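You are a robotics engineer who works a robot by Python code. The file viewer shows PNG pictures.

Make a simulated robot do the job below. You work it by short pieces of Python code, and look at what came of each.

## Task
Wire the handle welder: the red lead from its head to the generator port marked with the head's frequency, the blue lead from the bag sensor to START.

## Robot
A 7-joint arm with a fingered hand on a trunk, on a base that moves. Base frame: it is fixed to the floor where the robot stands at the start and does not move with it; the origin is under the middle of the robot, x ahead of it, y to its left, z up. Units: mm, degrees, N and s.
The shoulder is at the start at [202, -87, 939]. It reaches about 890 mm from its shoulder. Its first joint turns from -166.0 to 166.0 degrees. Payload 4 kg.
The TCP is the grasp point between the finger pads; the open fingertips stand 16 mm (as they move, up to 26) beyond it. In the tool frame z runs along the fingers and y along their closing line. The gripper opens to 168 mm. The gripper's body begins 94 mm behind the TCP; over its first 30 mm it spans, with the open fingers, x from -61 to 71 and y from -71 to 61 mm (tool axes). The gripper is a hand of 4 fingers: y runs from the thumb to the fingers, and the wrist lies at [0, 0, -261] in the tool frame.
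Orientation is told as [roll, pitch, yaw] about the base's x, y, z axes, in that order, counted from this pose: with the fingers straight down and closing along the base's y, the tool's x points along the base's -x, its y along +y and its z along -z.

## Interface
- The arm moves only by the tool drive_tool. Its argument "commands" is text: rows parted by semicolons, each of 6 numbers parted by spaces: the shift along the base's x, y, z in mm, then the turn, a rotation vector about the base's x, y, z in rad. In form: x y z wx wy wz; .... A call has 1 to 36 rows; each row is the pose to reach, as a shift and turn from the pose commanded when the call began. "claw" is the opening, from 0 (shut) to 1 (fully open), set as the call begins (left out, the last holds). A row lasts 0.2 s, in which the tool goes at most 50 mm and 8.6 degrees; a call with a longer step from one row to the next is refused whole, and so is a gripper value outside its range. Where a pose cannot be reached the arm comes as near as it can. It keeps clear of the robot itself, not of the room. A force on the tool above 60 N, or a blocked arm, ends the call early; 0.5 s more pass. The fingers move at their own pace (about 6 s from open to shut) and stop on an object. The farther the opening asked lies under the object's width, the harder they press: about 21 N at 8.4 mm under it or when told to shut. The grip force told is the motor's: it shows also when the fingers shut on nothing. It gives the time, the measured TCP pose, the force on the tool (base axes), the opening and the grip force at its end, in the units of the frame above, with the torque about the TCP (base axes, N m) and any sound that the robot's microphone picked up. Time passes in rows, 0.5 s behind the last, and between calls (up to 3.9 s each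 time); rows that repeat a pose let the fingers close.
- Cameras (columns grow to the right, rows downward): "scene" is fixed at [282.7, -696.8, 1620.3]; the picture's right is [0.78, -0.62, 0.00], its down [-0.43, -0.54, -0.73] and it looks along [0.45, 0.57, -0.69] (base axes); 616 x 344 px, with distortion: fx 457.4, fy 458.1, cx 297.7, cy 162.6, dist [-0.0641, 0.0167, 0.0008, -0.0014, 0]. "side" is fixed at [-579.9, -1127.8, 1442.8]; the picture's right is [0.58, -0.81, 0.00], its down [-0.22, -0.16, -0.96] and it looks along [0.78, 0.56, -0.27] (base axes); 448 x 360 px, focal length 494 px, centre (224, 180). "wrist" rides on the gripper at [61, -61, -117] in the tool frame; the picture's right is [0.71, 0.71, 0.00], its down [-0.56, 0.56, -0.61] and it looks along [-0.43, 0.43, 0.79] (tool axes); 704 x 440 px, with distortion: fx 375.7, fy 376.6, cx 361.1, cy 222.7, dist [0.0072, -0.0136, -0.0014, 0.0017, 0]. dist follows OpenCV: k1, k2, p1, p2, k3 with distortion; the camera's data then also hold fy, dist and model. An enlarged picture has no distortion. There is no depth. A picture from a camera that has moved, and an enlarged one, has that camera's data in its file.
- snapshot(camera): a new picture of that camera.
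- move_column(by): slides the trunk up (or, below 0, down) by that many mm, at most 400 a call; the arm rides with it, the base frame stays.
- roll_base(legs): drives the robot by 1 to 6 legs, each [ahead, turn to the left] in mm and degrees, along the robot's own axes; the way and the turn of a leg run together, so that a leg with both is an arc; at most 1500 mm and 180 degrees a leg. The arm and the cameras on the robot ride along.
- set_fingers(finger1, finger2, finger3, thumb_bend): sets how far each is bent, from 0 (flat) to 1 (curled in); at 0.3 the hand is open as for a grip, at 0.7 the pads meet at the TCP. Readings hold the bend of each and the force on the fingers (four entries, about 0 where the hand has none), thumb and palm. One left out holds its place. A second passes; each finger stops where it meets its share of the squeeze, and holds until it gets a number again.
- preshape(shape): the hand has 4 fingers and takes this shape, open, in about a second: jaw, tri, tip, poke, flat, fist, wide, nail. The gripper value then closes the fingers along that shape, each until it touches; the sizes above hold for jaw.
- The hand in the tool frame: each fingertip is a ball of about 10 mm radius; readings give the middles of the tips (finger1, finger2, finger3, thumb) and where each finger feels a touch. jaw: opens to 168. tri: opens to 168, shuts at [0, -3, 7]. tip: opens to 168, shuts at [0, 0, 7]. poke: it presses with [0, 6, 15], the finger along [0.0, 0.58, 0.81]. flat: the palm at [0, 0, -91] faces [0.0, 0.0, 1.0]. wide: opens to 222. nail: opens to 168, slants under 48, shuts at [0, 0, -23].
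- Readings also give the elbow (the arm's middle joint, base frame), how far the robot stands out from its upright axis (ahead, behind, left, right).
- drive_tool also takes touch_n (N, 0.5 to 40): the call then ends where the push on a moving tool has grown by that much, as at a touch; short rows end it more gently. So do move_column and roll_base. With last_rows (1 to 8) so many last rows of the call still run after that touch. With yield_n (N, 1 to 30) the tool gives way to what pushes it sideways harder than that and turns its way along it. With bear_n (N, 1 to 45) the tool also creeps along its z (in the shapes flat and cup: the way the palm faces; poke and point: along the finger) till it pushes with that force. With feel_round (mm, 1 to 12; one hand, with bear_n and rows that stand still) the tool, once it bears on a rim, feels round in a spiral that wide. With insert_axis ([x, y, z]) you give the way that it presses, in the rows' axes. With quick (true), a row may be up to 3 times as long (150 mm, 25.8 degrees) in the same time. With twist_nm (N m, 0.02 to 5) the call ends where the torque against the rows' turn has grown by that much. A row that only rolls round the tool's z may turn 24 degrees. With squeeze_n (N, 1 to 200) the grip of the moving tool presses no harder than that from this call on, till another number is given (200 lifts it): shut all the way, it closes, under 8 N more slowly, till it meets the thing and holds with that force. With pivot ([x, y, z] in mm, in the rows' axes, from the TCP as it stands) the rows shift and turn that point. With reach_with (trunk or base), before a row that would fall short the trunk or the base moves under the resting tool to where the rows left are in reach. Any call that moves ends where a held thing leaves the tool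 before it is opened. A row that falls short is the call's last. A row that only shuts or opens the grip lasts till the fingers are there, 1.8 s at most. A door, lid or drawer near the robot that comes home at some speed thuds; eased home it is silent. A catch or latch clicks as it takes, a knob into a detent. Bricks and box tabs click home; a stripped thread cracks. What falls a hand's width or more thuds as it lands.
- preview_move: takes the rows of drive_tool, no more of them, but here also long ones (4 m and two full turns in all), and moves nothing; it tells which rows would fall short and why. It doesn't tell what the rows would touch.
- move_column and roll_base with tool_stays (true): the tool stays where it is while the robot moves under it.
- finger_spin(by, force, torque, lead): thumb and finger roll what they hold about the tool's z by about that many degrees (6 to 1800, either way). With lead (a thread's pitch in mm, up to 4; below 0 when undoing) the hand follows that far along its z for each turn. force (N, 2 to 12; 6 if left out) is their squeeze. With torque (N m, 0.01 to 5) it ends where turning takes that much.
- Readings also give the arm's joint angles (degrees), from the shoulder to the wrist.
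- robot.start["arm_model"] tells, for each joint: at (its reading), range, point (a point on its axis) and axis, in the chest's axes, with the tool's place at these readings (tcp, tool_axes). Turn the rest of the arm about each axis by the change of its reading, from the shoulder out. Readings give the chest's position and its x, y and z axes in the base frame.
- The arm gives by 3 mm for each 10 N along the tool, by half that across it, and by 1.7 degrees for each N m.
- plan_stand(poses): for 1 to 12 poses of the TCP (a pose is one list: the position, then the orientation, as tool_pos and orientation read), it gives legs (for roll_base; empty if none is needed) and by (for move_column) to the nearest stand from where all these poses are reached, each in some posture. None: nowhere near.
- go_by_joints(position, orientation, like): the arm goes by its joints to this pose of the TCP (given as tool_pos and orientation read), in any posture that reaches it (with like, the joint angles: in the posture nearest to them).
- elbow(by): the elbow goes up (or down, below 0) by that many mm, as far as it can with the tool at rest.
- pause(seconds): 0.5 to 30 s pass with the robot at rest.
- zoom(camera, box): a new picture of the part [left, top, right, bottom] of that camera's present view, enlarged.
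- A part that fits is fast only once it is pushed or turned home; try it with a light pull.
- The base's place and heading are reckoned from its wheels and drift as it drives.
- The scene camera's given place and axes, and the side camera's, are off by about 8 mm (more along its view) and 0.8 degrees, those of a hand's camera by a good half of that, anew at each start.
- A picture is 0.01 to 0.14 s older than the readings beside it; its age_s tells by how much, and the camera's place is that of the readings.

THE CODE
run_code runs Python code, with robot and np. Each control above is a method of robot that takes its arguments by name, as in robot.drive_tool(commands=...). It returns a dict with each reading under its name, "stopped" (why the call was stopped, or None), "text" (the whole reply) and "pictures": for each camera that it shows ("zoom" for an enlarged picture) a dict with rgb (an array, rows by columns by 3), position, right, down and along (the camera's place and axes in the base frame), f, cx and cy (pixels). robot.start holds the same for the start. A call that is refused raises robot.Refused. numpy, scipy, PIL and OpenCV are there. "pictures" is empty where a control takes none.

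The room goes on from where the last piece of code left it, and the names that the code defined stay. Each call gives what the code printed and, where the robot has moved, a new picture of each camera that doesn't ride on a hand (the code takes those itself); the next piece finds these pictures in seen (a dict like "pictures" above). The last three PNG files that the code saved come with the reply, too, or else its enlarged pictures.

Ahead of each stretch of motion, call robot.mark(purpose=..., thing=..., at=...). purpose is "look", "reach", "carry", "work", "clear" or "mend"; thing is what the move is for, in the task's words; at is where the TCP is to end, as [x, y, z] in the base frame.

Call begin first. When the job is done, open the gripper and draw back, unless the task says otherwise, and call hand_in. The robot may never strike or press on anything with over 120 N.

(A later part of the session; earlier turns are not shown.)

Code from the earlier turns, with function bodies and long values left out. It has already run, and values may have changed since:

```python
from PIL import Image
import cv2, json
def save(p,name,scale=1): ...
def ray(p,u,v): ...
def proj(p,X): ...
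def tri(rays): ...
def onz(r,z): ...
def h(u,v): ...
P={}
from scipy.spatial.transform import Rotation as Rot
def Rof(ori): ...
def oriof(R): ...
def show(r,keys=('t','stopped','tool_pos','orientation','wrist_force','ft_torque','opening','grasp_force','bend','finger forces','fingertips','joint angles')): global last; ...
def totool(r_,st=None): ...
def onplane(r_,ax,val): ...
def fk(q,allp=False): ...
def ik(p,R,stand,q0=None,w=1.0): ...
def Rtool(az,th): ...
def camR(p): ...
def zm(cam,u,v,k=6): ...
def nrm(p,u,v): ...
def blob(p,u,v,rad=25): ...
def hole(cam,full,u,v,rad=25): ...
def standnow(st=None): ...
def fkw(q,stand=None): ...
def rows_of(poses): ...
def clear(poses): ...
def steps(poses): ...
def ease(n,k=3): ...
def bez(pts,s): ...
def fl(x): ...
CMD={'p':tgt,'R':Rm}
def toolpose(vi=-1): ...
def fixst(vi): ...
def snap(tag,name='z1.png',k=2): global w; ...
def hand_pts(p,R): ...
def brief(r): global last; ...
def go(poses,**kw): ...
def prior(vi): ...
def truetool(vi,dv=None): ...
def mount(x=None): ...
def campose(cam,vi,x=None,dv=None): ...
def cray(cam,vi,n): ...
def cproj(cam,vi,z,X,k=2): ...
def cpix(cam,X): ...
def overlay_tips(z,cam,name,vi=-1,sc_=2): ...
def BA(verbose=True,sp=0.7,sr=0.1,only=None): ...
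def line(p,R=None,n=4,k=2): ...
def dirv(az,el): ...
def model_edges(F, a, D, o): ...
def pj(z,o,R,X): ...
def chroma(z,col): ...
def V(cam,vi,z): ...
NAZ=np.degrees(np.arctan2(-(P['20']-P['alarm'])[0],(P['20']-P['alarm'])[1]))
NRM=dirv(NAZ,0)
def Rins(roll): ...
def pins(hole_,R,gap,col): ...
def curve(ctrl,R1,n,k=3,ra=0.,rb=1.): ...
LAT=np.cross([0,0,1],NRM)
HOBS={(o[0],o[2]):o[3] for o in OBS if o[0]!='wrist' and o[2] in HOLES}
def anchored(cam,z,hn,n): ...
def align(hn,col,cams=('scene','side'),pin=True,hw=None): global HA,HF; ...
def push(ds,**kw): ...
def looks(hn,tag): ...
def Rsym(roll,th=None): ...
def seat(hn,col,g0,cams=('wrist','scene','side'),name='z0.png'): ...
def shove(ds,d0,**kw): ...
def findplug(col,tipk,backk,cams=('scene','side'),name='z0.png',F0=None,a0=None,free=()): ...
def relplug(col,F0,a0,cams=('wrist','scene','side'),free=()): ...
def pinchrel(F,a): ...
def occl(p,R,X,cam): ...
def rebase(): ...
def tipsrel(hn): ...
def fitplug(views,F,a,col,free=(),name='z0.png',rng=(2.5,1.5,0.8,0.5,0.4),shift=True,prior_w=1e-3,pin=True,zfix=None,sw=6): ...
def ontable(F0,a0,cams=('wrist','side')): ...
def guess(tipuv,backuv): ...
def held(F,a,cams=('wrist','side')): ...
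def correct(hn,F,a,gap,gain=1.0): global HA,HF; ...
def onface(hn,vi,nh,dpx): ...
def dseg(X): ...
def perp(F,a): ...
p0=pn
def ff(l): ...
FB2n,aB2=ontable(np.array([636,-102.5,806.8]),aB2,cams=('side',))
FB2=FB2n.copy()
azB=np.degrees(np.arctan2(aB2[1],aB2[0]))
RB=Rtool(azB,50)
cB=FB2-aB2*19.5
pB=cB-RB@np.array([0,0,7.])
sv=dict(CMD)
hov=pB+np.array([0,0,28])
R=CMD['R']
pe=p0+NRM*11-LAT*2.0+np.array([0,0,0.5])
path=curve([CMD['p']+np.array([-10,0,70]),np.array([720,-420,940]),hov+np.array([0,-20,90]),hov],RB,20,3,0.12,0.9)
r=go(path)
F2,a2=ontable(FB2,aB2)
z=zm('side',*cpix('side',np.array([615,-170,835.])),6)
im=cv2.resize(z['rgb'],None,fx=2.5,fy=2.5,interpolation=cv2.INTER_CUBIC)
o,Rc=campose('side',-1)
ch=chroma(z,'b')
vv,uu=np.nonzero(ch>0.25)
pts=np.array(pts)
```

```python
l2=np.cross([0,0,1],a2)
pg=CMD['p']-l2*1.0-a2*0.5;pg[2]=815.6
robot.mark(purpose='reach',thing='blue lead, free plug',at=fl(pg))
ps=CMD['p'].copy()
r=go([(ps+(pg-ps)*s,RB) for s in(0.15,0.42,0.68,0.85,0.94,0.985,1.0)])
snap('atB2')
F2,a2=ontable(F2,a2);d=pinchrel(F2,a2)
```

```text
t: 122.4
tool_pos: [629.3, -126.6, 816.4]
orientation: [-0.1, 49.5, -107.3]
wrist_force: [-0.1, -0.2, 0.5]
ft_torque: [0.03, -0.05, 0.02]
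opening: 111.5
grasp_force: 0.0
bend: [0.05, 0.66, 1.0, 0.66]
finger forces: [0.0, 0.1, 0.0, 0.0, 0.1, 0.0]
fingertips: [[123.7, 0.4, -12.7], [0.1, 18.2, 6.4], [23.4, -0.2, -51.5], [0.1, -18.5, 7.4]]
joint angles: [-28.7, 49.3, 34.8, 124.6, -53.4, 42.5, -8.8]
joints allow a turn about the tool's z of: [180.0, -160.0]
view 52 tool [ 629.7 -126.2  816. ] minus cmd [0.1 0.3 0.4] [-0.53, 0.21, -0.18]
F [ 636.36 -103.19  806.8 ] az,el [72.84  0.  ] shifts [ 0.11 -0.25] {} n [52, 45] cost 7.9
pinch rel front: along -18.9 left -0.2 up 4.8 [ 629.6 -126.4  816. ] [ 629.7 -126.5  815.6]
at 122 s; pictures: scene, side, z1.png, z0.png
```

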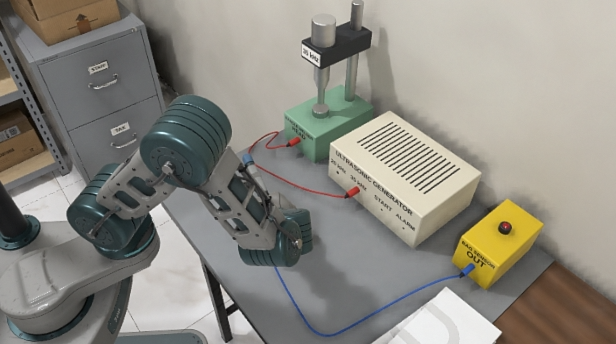

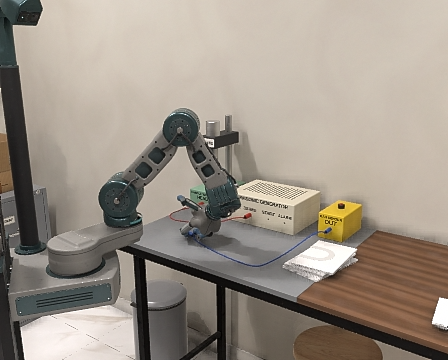

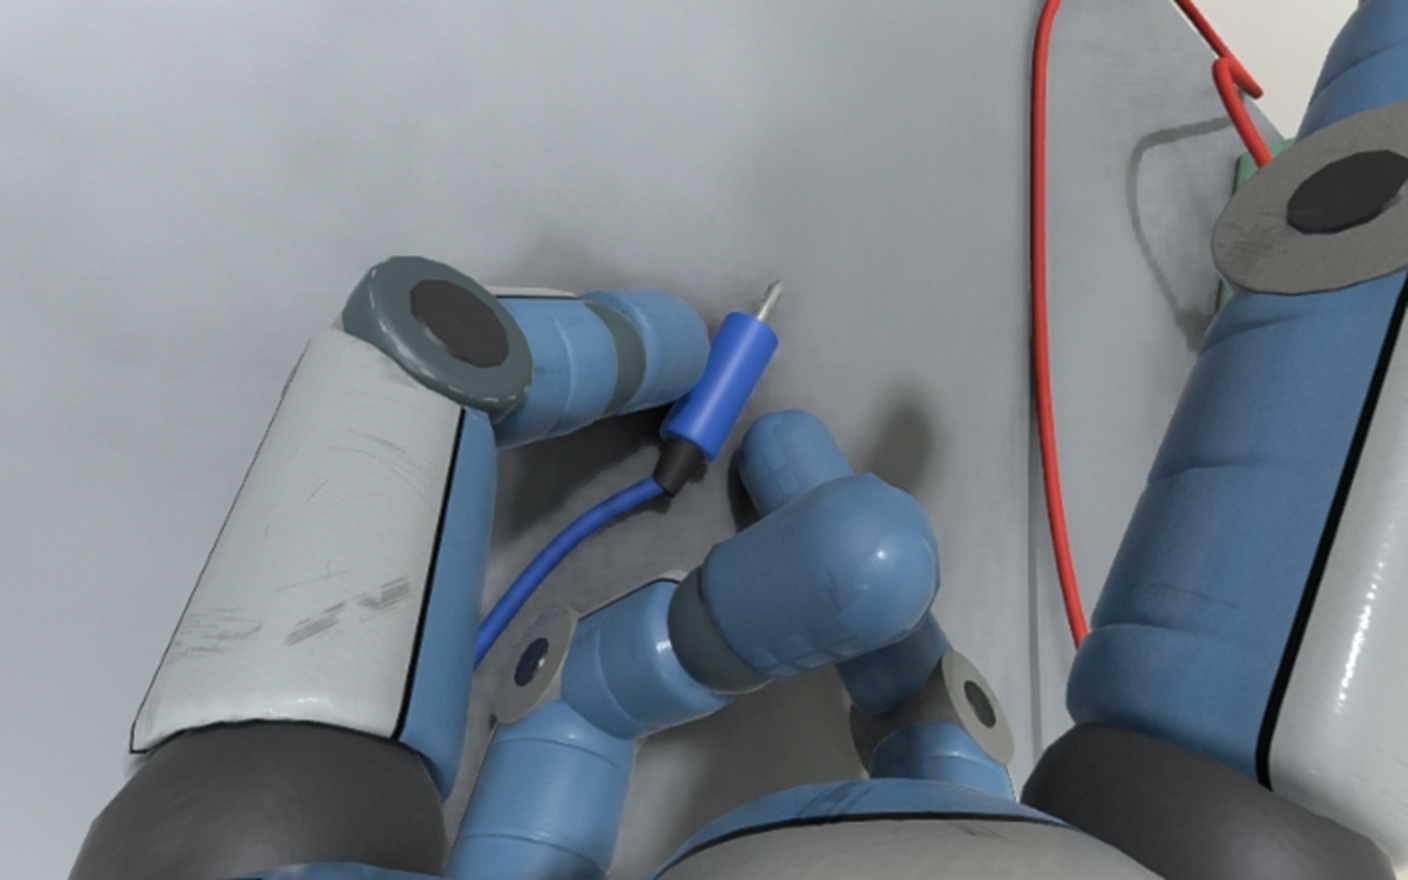

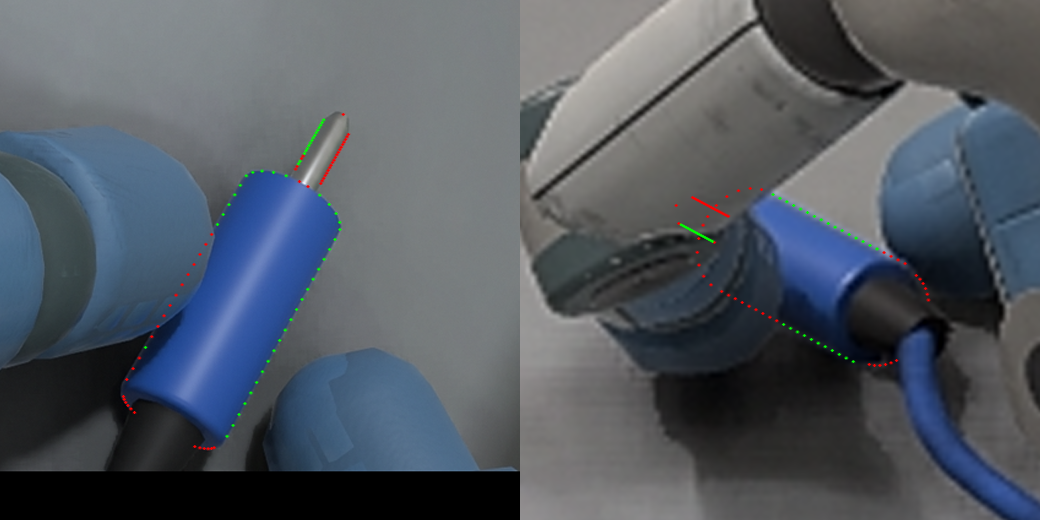

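```python
pg=CMD['p']+np.array([0,0,-0.8])
r=go([(CMD['p']+np.array([0,0,-0.5]),RB),(pg,RB)])
```

```text
t: 123.1
tool_pos: [628.7, -126.9, 815.7]
orientation: [-0.1, 49.5, -107.3]
wrist_force: [0.0, 0.2, 2.6]
ft_torque: [0.01, 0.02, -0.01]
opening: 111.4
grasp_force: 1.3
bend: [0.05, 0.66, 1.0, 0.66]
finger forces: [0.0, 0.1, 0.0, 0.0, 1.9, 0.1]
fingertips: [[123.7, 0.4, -12.7], [0.5, 17.4, 5.7], [23.4, -0.2, -51.5], [0.7, -18.5, 6.0]]
touch: [-, -, -, [-6.3, -18.9, 17.5]]
joint angles: [-28.7, 49.3, 35.0, 124.6, -53.3, 42.4, -8.9]
joints allow a turn about the tool's z of: [180.0, -160.0]
at 123 s; pictures: scene, side
```

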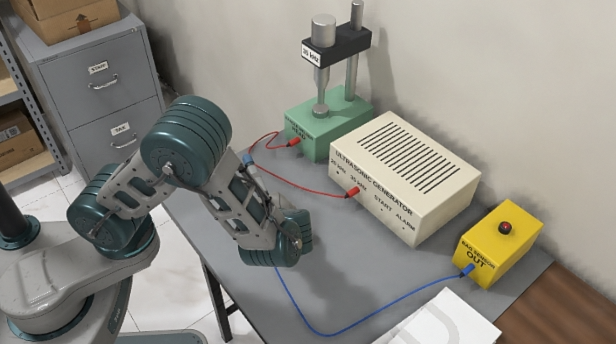

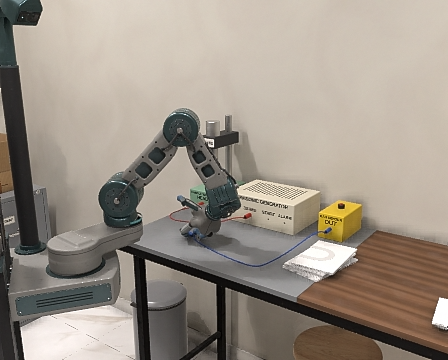

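```python
r=robot.set_fingers(finger2=0.689,thumb_bend=0.689);brief(r)
snap('pinchB2')
F3,a3=held(F2,a2)
```

```text
t: 124.3
tool_pos: [629.0, -127.3, 815.2]
orientation: [-0.2, 49.5, -107.5]
wrist_force: [-0.5, -1.1, 0.4]
mean force: [-0.32, 0.28, 3.29]
ft_torque: [0.02, 0.01, 0.0]
opening: 111.5
grasp_force: 1.3
bend: [0.05, 0.71, 1.0, 0.64]
finger forces: [0.0, 0.8, 0.0, 0.1, 1.8, 0.0]
fingertips: [[123.7, 0.4, -12.7], [-0.1, 8.7, 3.6], [23.4, -0.2, -51.5], [0.1, -18.9, 6.0]]
touch: [-, [-2.4, 0.3, 7.2], -, [-4.3, -15.3, 11.7]]
joint angles: [-28.7, 49.3, 35.0, 124.5, -53.3, 42.4, -9.0]
view 53 tool [ 628.7 -126.1  814.7] minus cmd [-1.   0.4 -0.1] [-0.44, 0.25, -0.22]
F [ 637.52 -104.06  805.66] az,el [74.3  -1.56] shifts [-0.03  0.05] {} n [54, 35] cost 19.0
pinch rel front: along -20.3 left 7.0 up 6.1 [ 629.1 -126.6  814.9] [ 629.7 -126.5  814.8]
at 125 s; pictures: scene, side, z1.png, z0.png
```

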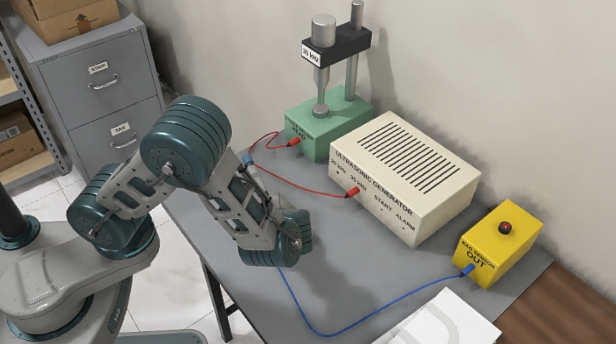

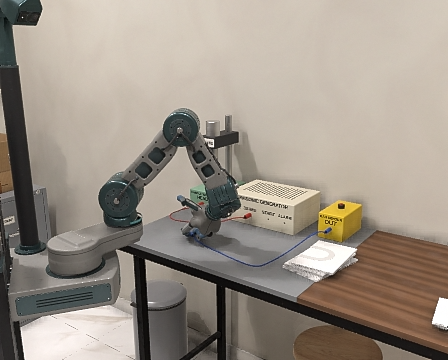

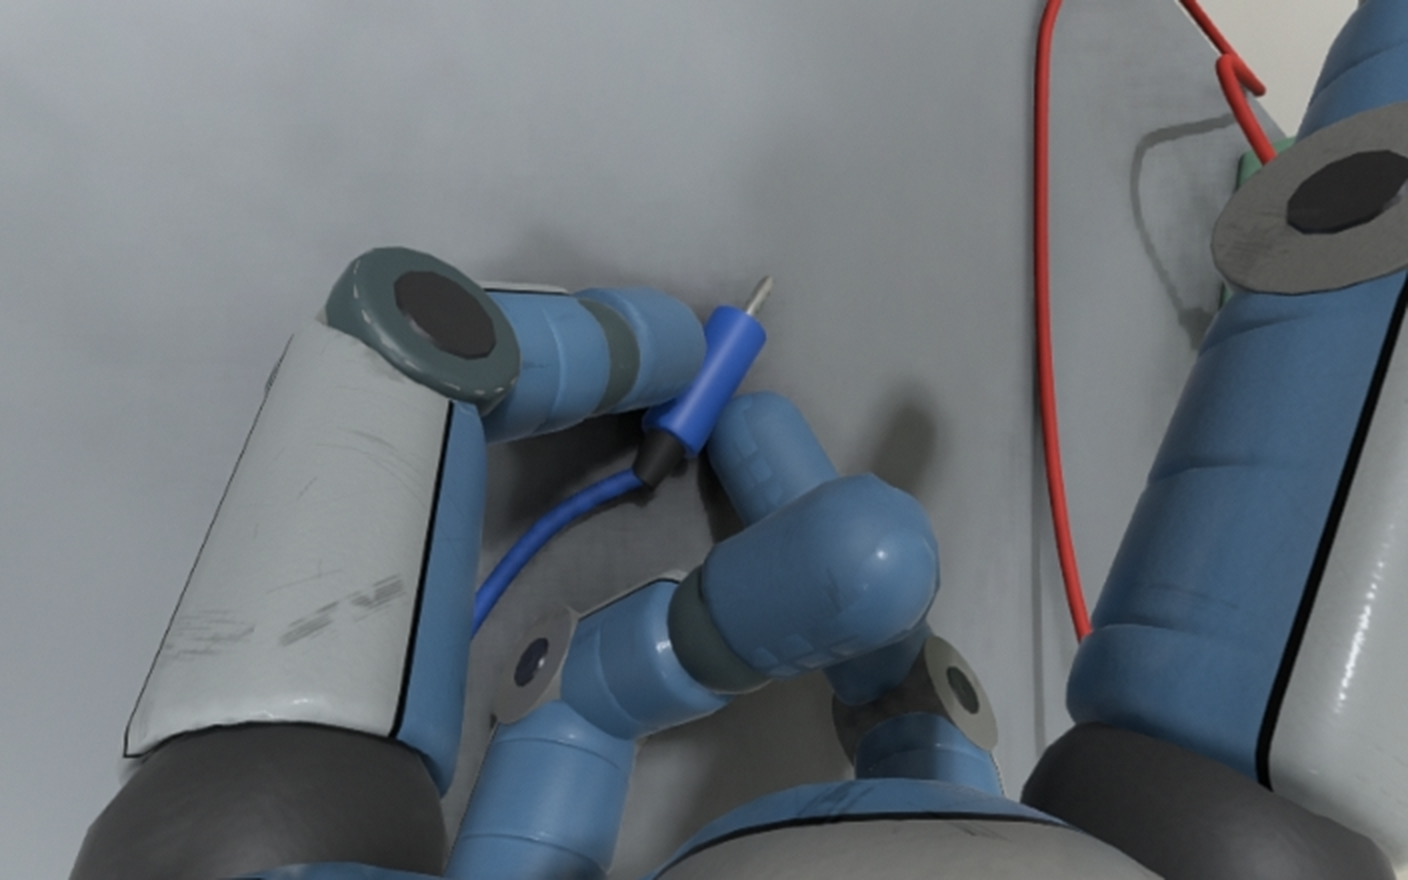

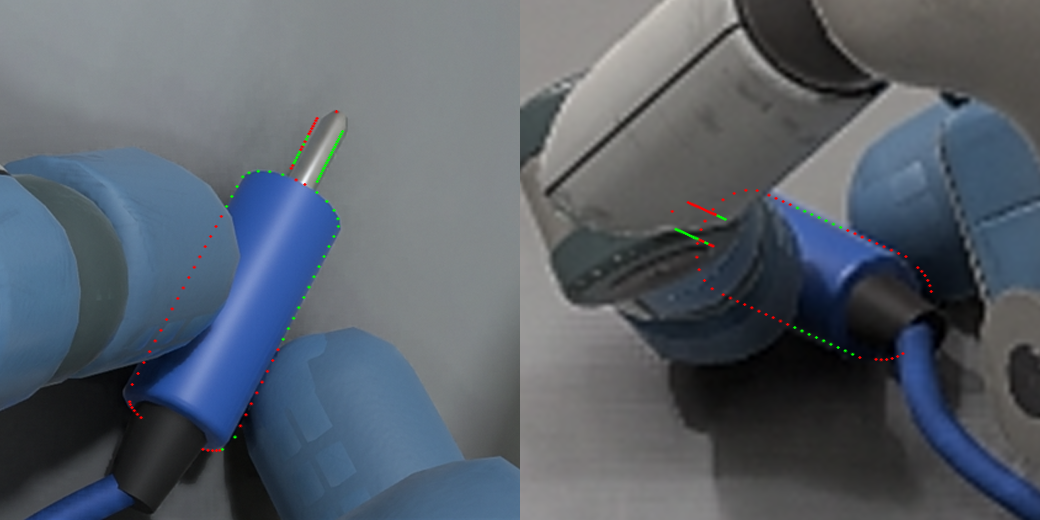

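```python
s=robot.snapshot(camera='wrist');print(s['text'])
snap('pinchB2b')
F3,a3=ontable(F2+l2*2.0,dirv(70.5,0));pinchrel(F3,a3)
```

```text
taken
view 54 tool [ 628.9 -126.3  815.8] minus cmd [-0.8  0.2  1. ] [-0.5, 0.14, -0.05]
F [ 638.08 -104.68  806.8 ] az,el [68.61 -0.  ] shifts [-0.02  0.03] {} n [32, 29] cost 18.5
pinch rel front: along -20.4 left 5.6 up 5.4 [ 629.2 -126.7  815.3] [ 629.7 -126.5  814.8]
at 125 s; pictures: z1.png, z0.png
```

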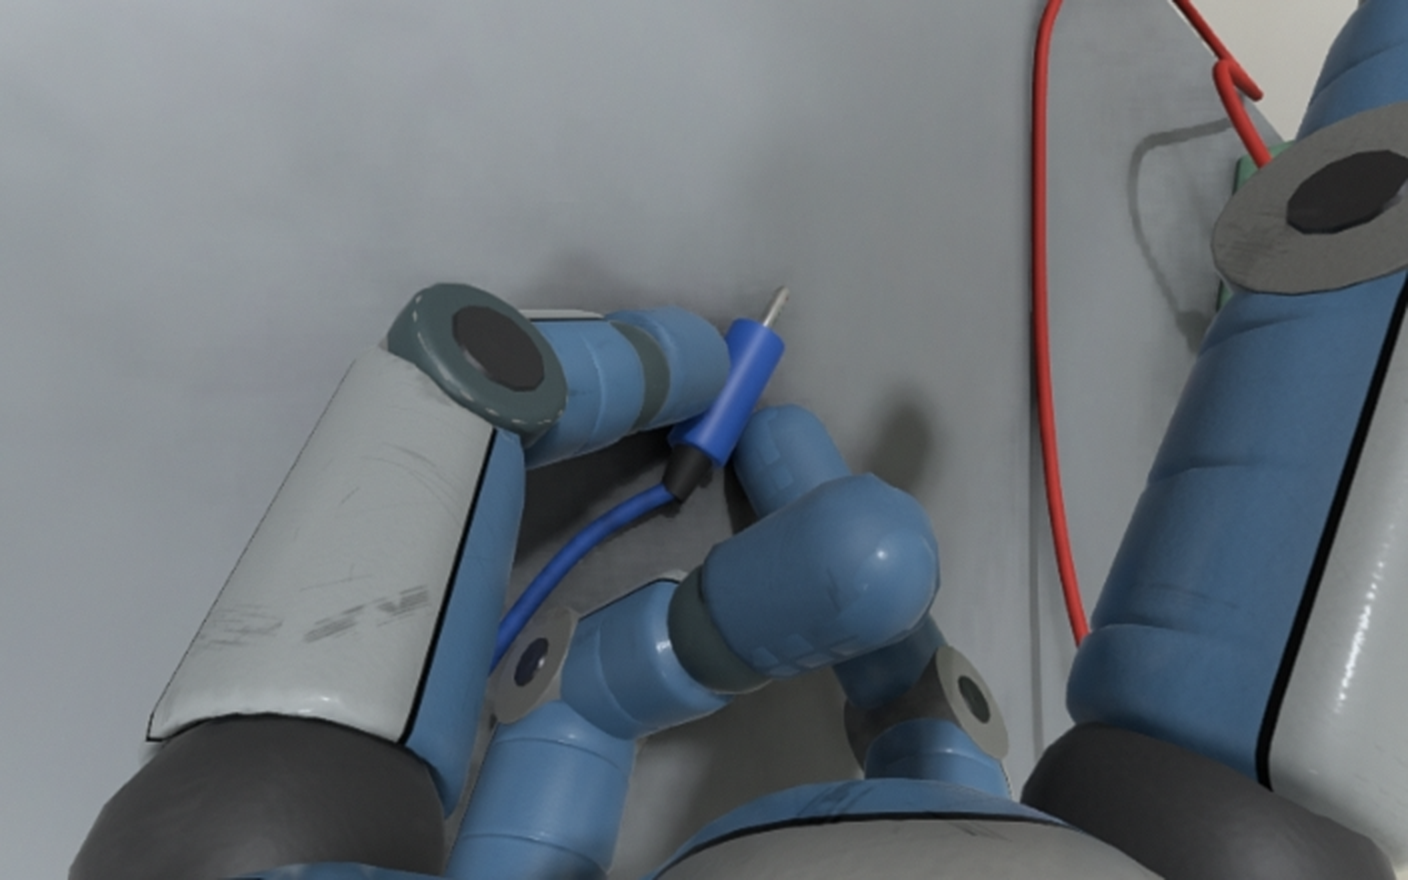

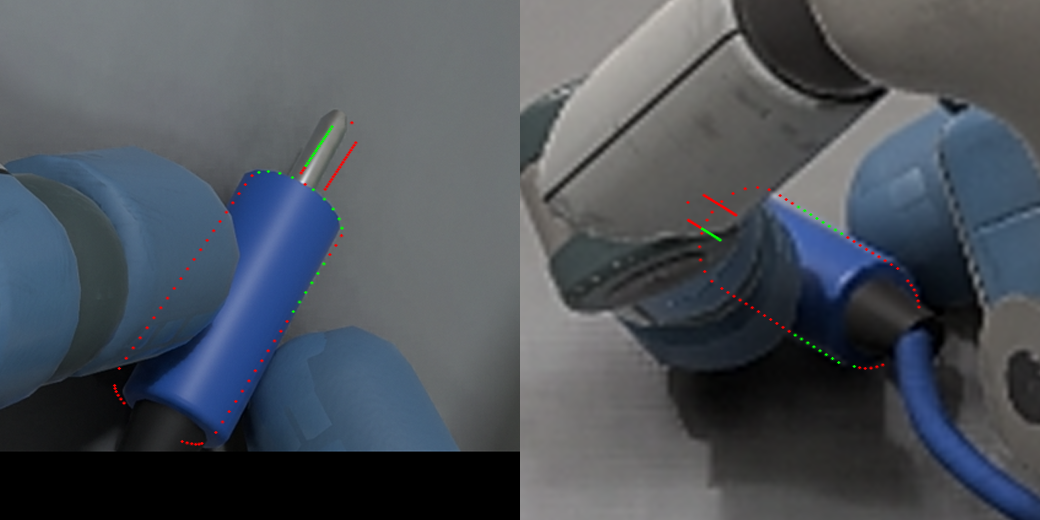

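```python
robot.mark(purpose='carry',thing='blue lead plug to START',at=fl(P['start']-NRM*42+np.array([0,0,9])))
ps=CMD['p'].copy()
r=go([(ps+np.array([0,0,dz]),RB) for dz in(0.7,1.8,3.5,6,8)])
snap('liftB2')
```

```text
t: 126.2
tool_pos: [629.2, -125.4, 823.2]
orientation: [-0.2, 49.5, -107.5]
wrist_force: [0.2, -0.7, 0.5]
ft_torque: [-0.04, 0.01, -0.02]
opening: 110.8
grasp_force: 2.2
bend: [0.05, 0.67, 1.0, 0.7]
finger forces: [0.1, 2.0, 0.0, 0.1, 2.1, 0.1]
fingertips: [[123.7, 0.4, -12.7], [-0.9, 15.1, 6.8], [23.4, -0.2, -51.5], [0.3, -11.4, 7.2]]
touch: [-, [-2.4, 7.9, 8.7], -, [-1.7, -4.5, 9.4]]
joint angles: [-28.6, 49.1, 33.5, 124.7, -54.2, 43.1, -7.5]
joints allow a turn about the tool's z of: [180.0, -160.0]
view 55 tool [ 630.3 -125.8  823.5] minus cmd [0.7 0.7 0.7] [-0.47, 0.21, -0.18]
at 126 s; pictures: scene, side, z1.png
```

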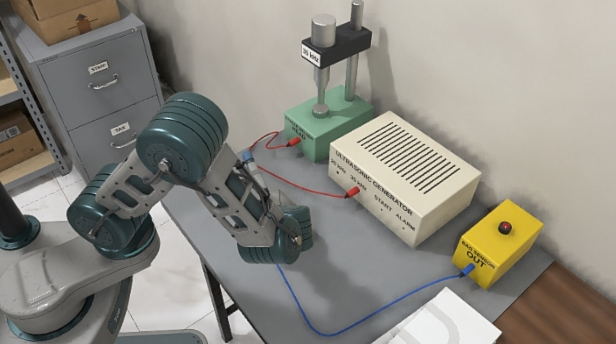

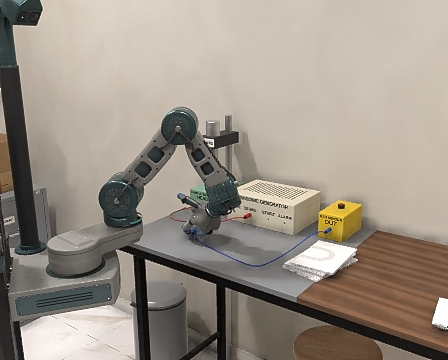

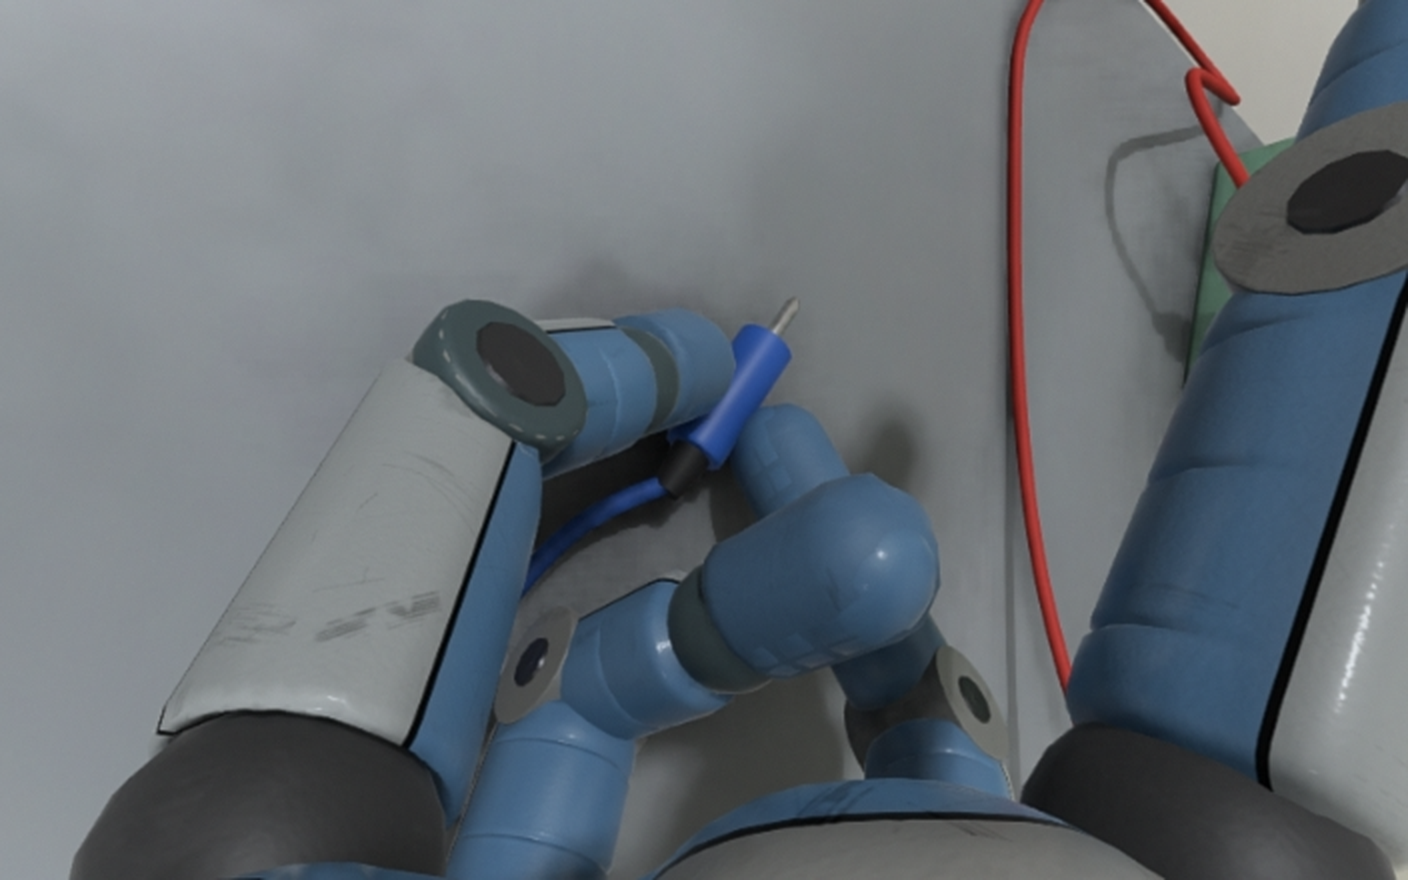

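```python
Fg,ag=guess((797,298),(668,490));print(Fg,ag*100)
F3,a3=held(Fg,ag)
F3,a3=held(F3,a3)
```

```text
[ 641.3 -103.4  813. ] [37.7 92.6 -0.4]
F [ 640.76 -104.06  813.86] az,el [67.66  0.29] shifts [ 0.   -0.03] {} n [65, 36] cost 4.2
pinch rel front: along -19.1 left 0.5 up 4.5 [ 629.7 -125.9  823.2] [ 629.7 -126.5  822.8]
F [ 640.71 -104.12  813.92] az,el [67.5  -0.05] shifts [ 0.02 -0.04] {} n [67, 34] cost 4.1
pinch rel front: along -19.0 left 0.5 up 4.5 [ 629.7 -125.9  823.2] [ 629.7 -126.5  822.8]
at 126 s; pictures: z0.png
```

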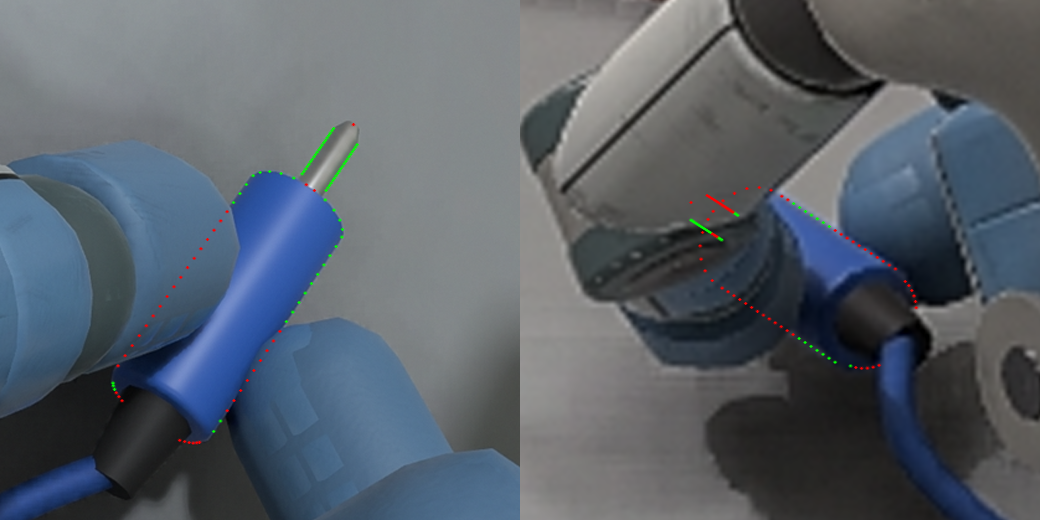

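```python
p,R=truetool(-1);HF=R.T@(F3-p);HA=R.T@a3
RI=Rins(6);pI=pins('start',RI,6,'b');print(pI)
path=curve([CMD['p']+np.array([8,-8,30]),np.array([680,-240,858]),pI-NRM*75+np.array([0,0,3]),pI],RI,25,4,0.05,0.85)
print(steps(path),clear(path[3:]))
print([(pp+RR@(HF+HA*14)).round().tolist() for pp,RR in path[::3]])
pv=robot.preview_move(commands=rows_of(path))['text'];print(pv)
if pv.startswith('every row'):
    robot.mark(purpose='carry',thing='blue lead plug to START',at=fl(pI))
    r=go(path)
    looks('start','preS')
print([k for k in HOBS])
```

```text
[ 781.2 -306.5  849.6]
(np.float64(13.574874681935938), np.float64(3.9326362704418756)) {'gen': (25, 4), 'headbase': (135, 0), 'block': (188, 0), 'horn': (188, 0), 'sens': (141, 6), 'btn': (203, 0), 'paper': (138, 6), 'table': (20, 4)}
[[646.0, -92.0, 815.0], [655.0, -104.0, 826.0], [674.0, -134.0, 836.0], [695.0, -174.0, 842.0], [717.0, -216.0, 844.0], [742.0, -256.0, 844.0], [768.0, -289.0, 843.0], [800.0, -306.0, 841.0], [819.0, -308.0, 840.0]]
every row is in reach
fingertips at the last pose, as now bent (base frame): [[852.0, -312.0, 953.0], [787.0, -320.0, 845.0], [757.0, -313.0, 902.0], [786.0, -294.0, 847.0]]
t: 131.7
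tool_pos: [779.1, -305.7, 852.6]
orientation: [-9.2, 49.9, 176.8]
wrist_force: [-1.0, -0.1, 0.3]
ft_torque: [-0.01, -0.02, 0.04]
opening: 110.8
grasp_force: 1.8
bend: [0.05, 0.67, 1.0, 0.7]
finger forces: [0.0, 2.1, 0.1, 0.1, 2.1, 0.0]
fingertips: [[123.7, 0.4, -12.7], [-0.4, 14.3, 6.2], [23.4, -0.2, -51.5], [0.3, -11.4, 7.2]]
touch: [-, [-1.9, 8.0, 9.1], -, [-3.1, -4.3, 9.4]]
joint angles: [-31.3, 51.8, 30.7, 117.8, -44.3, 3.1, 47.1]
joints allow a turn about the tool's z of: [120.0, -220.0]
view 56 tool [ 780.5 -305.6  850.3] minus cmd [-0.8  0.9  0.7] [0.09, 0.27, 0.07]
[('scene', 'head'), ('scene', '20'), ('scene', '35'), ('scene', 'start'), ('scene', 'alarm'), ('scene', 'out'), ('side', 'head'), ('side', '20'), ('side', '35'), ('side', 'start'), ('side', 'alarm'), ('side', 'out')]
at 132 s; pictures: scene, side, z1.png, z0.png, z2.png
```

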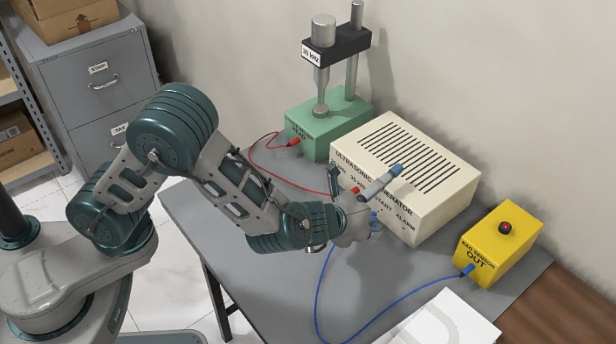

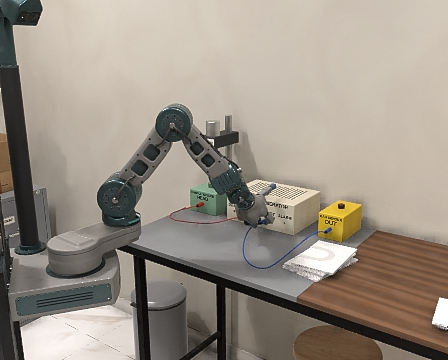

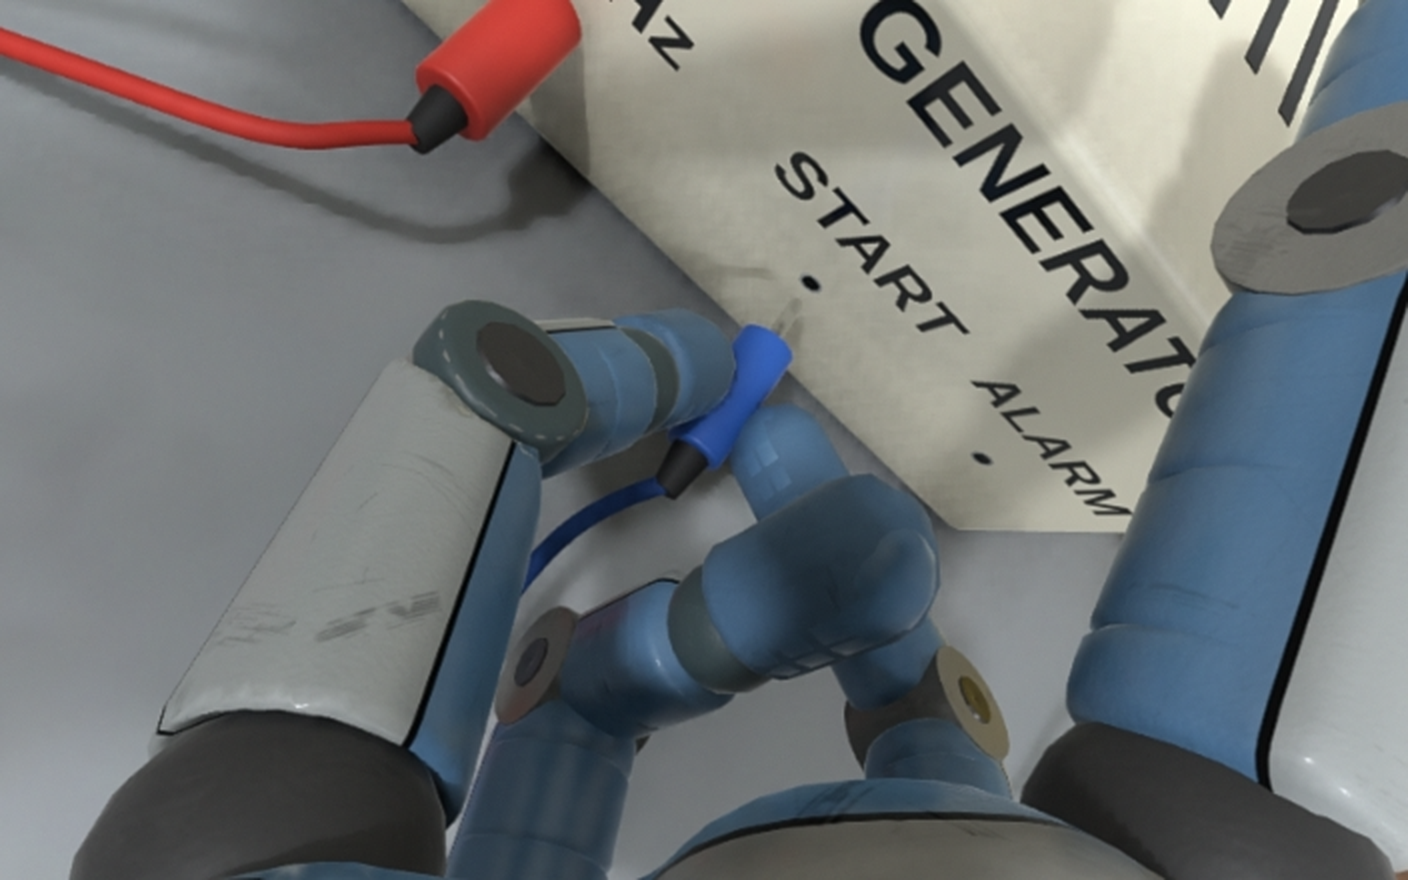

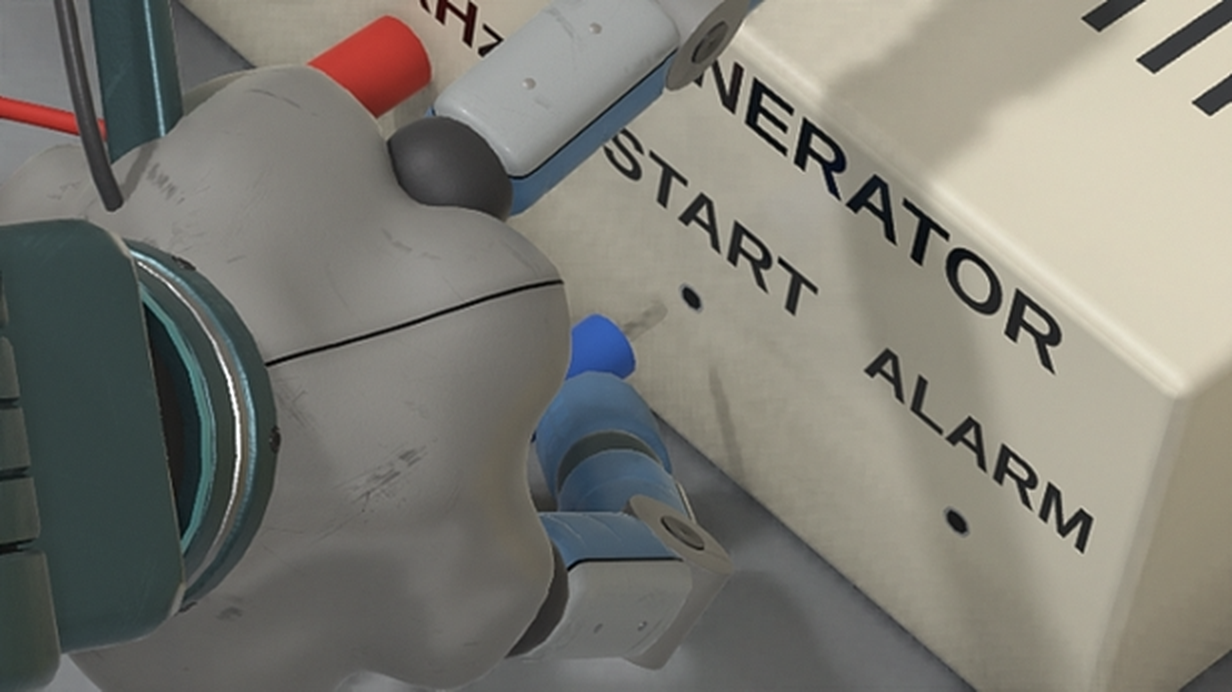

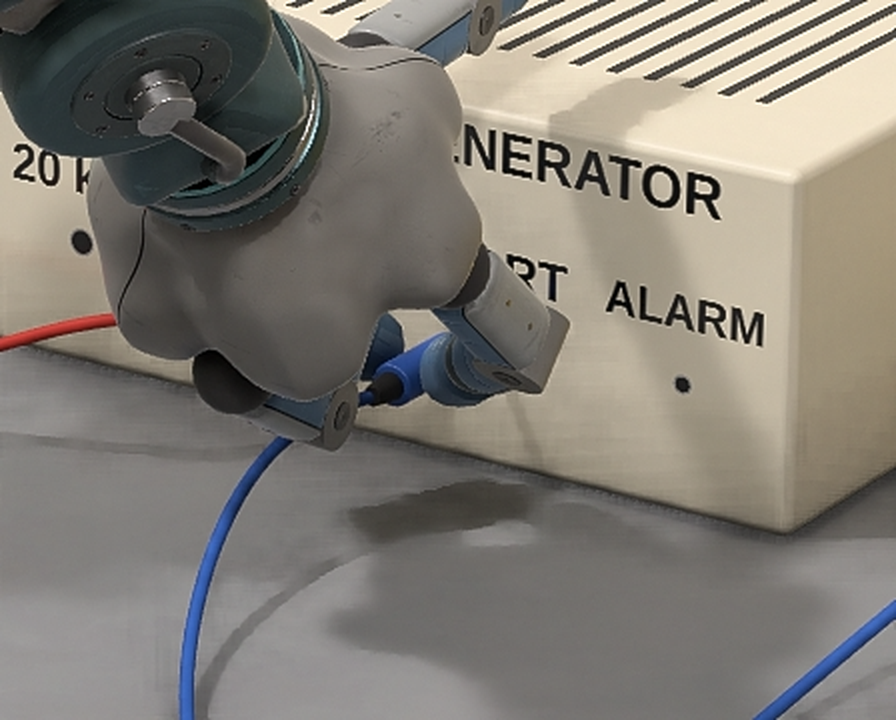

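```python
F,a,n=align('start','b')
```

```text
hole area 1520
wrist hole resid [0.16, -0.75]
scene hole resid [0.04, 0.03]
side hole resid [-0.07, 0.01]
F [ 805.14 -307.22  841.59] az,el [-1.94  0.6 ] shifts [-0. -0.  0. -0.] {} n [69, 51, 16] cost 10.9
tip rel hole: along -6.38 left 0.55 up 1.53  yaw err -0.53 pitch 0.60
in hand [ 8.4  4.7 24.9] [0.655, 0.101, 0.749] was [ 8.5  4.1 24.3] [0.643, 0.093, 0.76]
at 132 s; pictures: z0.png, z1.png
```

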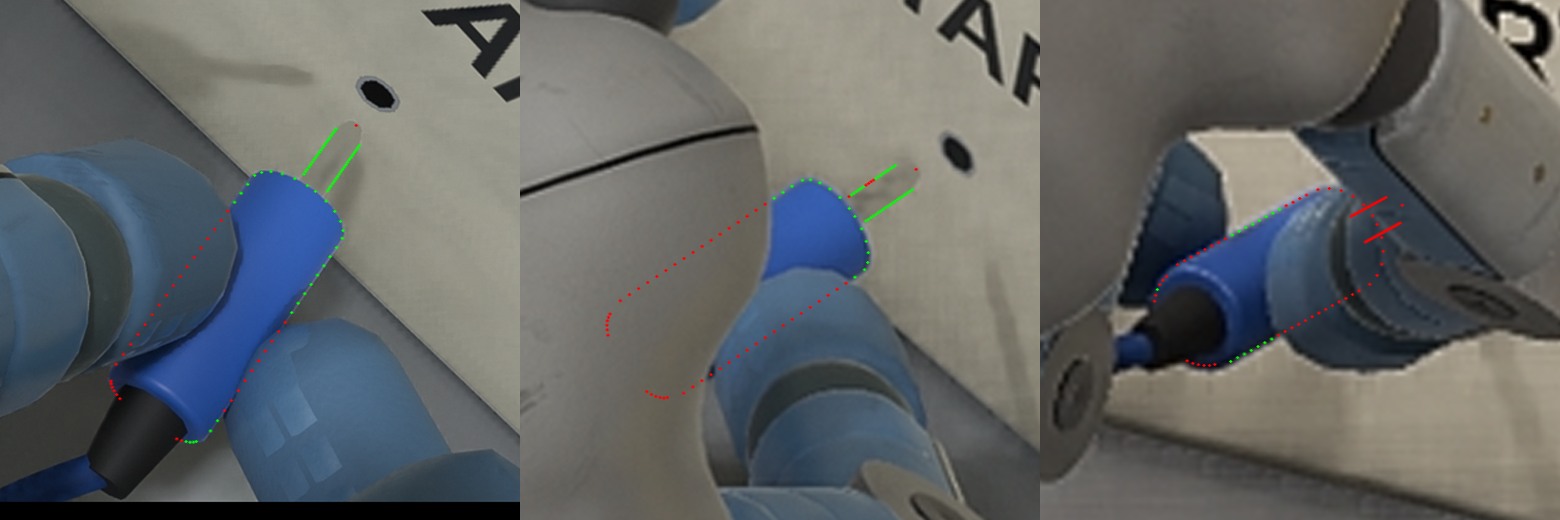

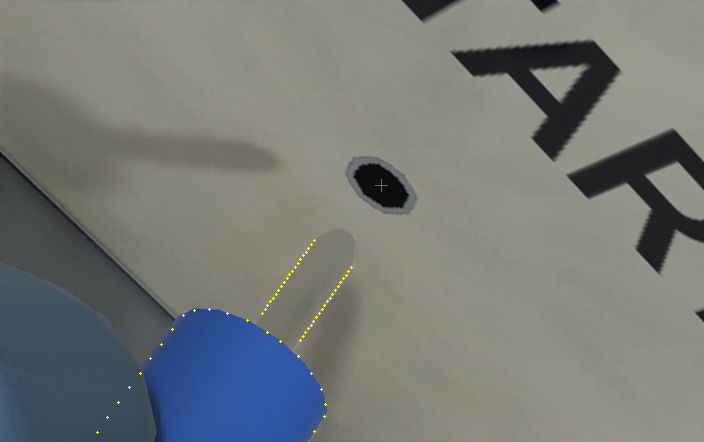

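```python
pn,Rn=correct('start',F,a,1.3,0.0)
robot.mark(purpose='carry',thing='blue lead plug to START',at=fl(pn))
ps=CMD['p'].copy();dd=pn-ps;da=NRM*(dd@NRM);dl=dd-da
r=go([(ps+da*s+dl*t,Rn) for s,t in[(0.2,0.35),(0.5,0.7),(0.8,1),(1,1)]])
snap('mouthS',None)
F,a,n=align('start','b')
```

```text
t: 132.9
tool_pos: [785.9, -306.1, 849.0]
orientation: [-9.2, 49.9, 176.8]
wrist_force: [-0.6, 0.1, -0.2]
ft_torque: [-0.04, 0.0, 0.02]
opening: 110.8
grasp_force: 2.4
bend: [0.05, 0.67, 1.0, 0.7]
finger forces: [0.1, 2.1, 0.1, 0.1, 2.2, 0.1]
fingertips: [[123.7, 0.4, -12.7], [-0.4, 14.3, 6.2], [23.4, -0.2, -51.5], [0.3, -11.4, 7.2]]
touch: [-, [-1.8, 8.5, 8.8], -, [-3.1, -3.8, 9.4]]
joint angles: [-31.4, 51.1, 31.6, 116.6, -44.0, 2.9, 47.7]
joints allow a turn about the tool's z of: [120.0, -220.0]
view 57 tool [ 786.4 -305.9  849.8] minus cmd [0.1 1.3 1.7] [0.04, 0.22, 0.21]
hole area 1351
wrist hole resid [-0.02, -0.15]
scene hole resid [0.04, 0.03]
side hole resid [-0.07, 0.01]
F [ 810.72 -307.99  839.51] az,el [-2.04  0.7 ] shifts [-0. -0. -0. -0.] {} n [65, 52, 15] cost 6.0
tip rel hole: along -0.79 left -0.10 up -0.53  yaw err -0.64 pitch 0.70
in hand [ 8.6  4.4 24.4] [0.654, 0.104, 0.75] was [ 8.4  4.7 24.9] [0.655, 0.101, 0.749]
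at 133 s; pictures: scene, side, z0.png, z1.png
```

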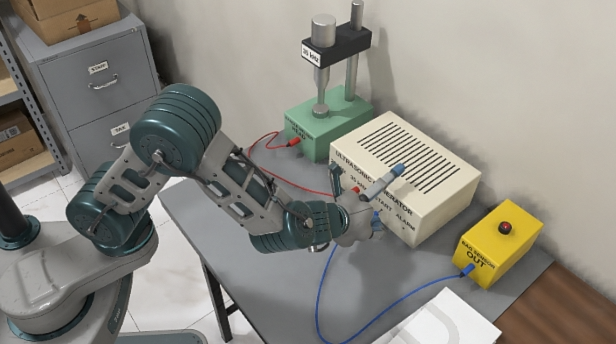

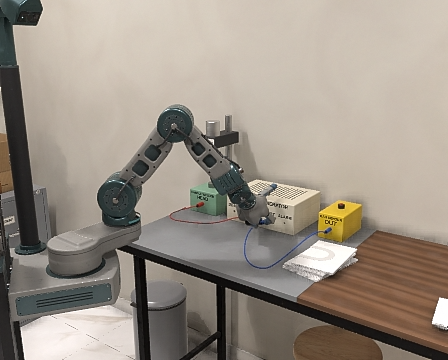

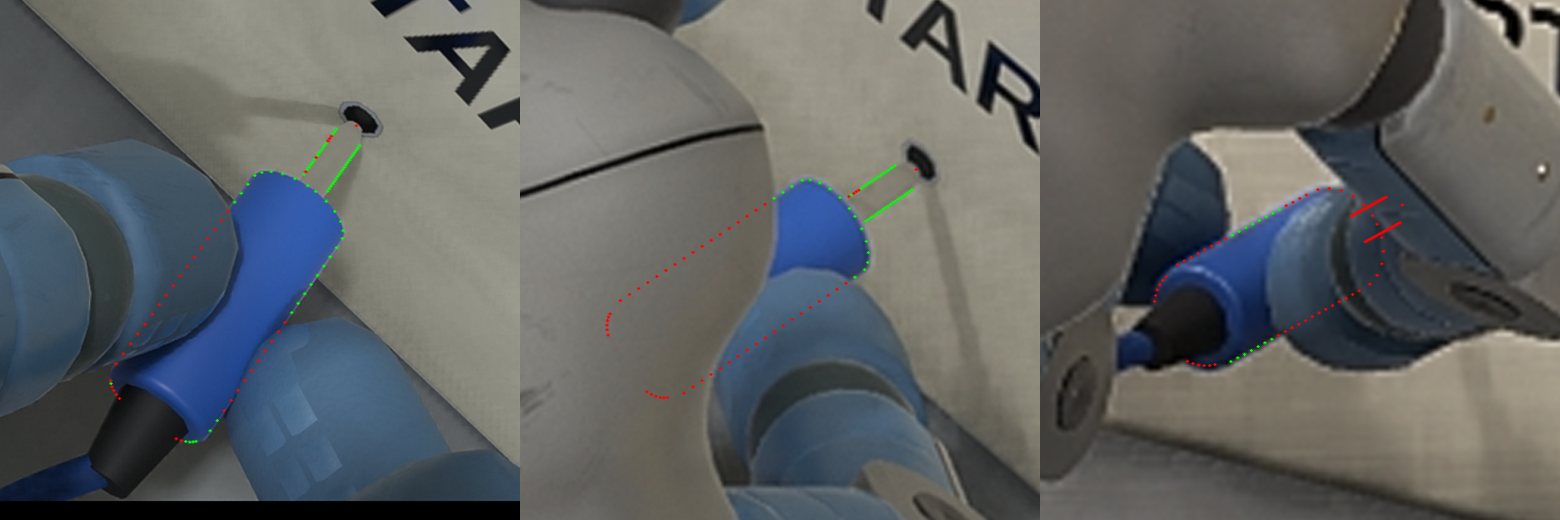

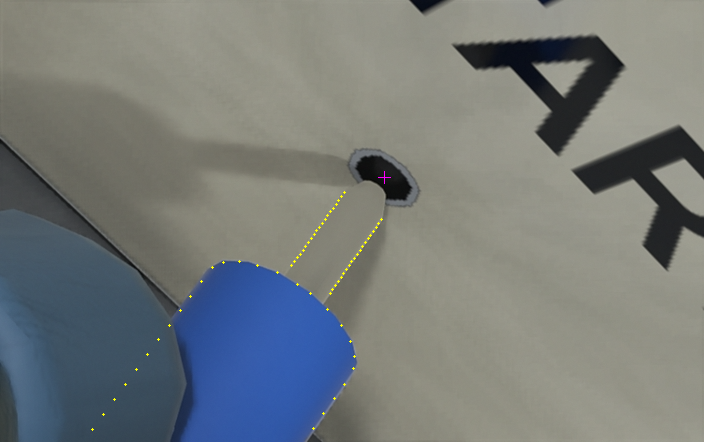

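```python
ps=CMD['p'].copy();R=CMD['R'];dl=np.array([0,0,0.45])+LAT*0.1
robot.mark(purpose='work',thing='blue lead plug in START',at=fl(ps+dl+NRM*5))
r=go([(ps+NRM*s+dl*t,R) for s,t in[(0.5,0.6),(1.4,1),(2.4,1),(3.4,1),(4.3,1),(5,1),(5,1),(5,1)]])
snap('inS',None)
p,R_=truetool(-1);Fp=P['start']-NRM*10.3
F,a=seat('start','b',10.3)
pinchrel(F,a)
print(R_.T@(F-p),(R_.T@a).round(3).tolist())
save(zm('wrist',*cpix('wrist',P['start']-NRM*18),4),'z1.png',2)
```

```text
t: 134.6
tool_pos: [790.5, -305.7, 849.7]
orientation: [-9.2, 49.9, 176.8]
wrist_force: [-0.5, -0.2, -0.4]
mean force: [-0.35, -0.38, -0.26]
ft_torque: [0.01, 0.01, -0.01]
opening: 110.8
grasp_force: 2.4
bend: [0.05, 0.67, 1.0, 0.7]
finger forces: [0.0, 2.5, 0.0, 0.0, 2.2, 0.1]
fingertips: [[123.7, 0.4, -12.7], [-0.4, 14.3, 6.2], [23.4, -0.2, -51.5], [0.3, -11.4, 7.2]]
touch: [-, [-1.6, 8.0, 9.3], -, [-2.8, -3.9, 9.1]]
joint angles: [-31.6, 50.6, 31.9, 116.0, -43.7, 2.7, 48.4]
joints allow a turn about the tool's z of: [120.0, -220.0]
view 58 tool [ 790.4 -305.4  849.6] minus cmd [-0.9  1.8  1.1] [0.06, 0.19, -0.09]
F [ 814.22 -307.97  840.52] az,el [-4.07  1.48] shifts [-0.04 -0.08 -0.34  0.06] {} n [16, 13, 29] cost 6.3
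gap 11.28 left 0.15 up 0.31  yaw err -2.67 pitch 1.48
pinch rel front: along -18.2 left -0.0 up 4.3 [ 790.7 -306.1  849.3] [ 791.3 -307.2  848.5]
[ 8.5  4.4 23.2] [0.664, 0.135, 0.736]
at 135 s; pictures: scene, side, z0.png, z1.png
```

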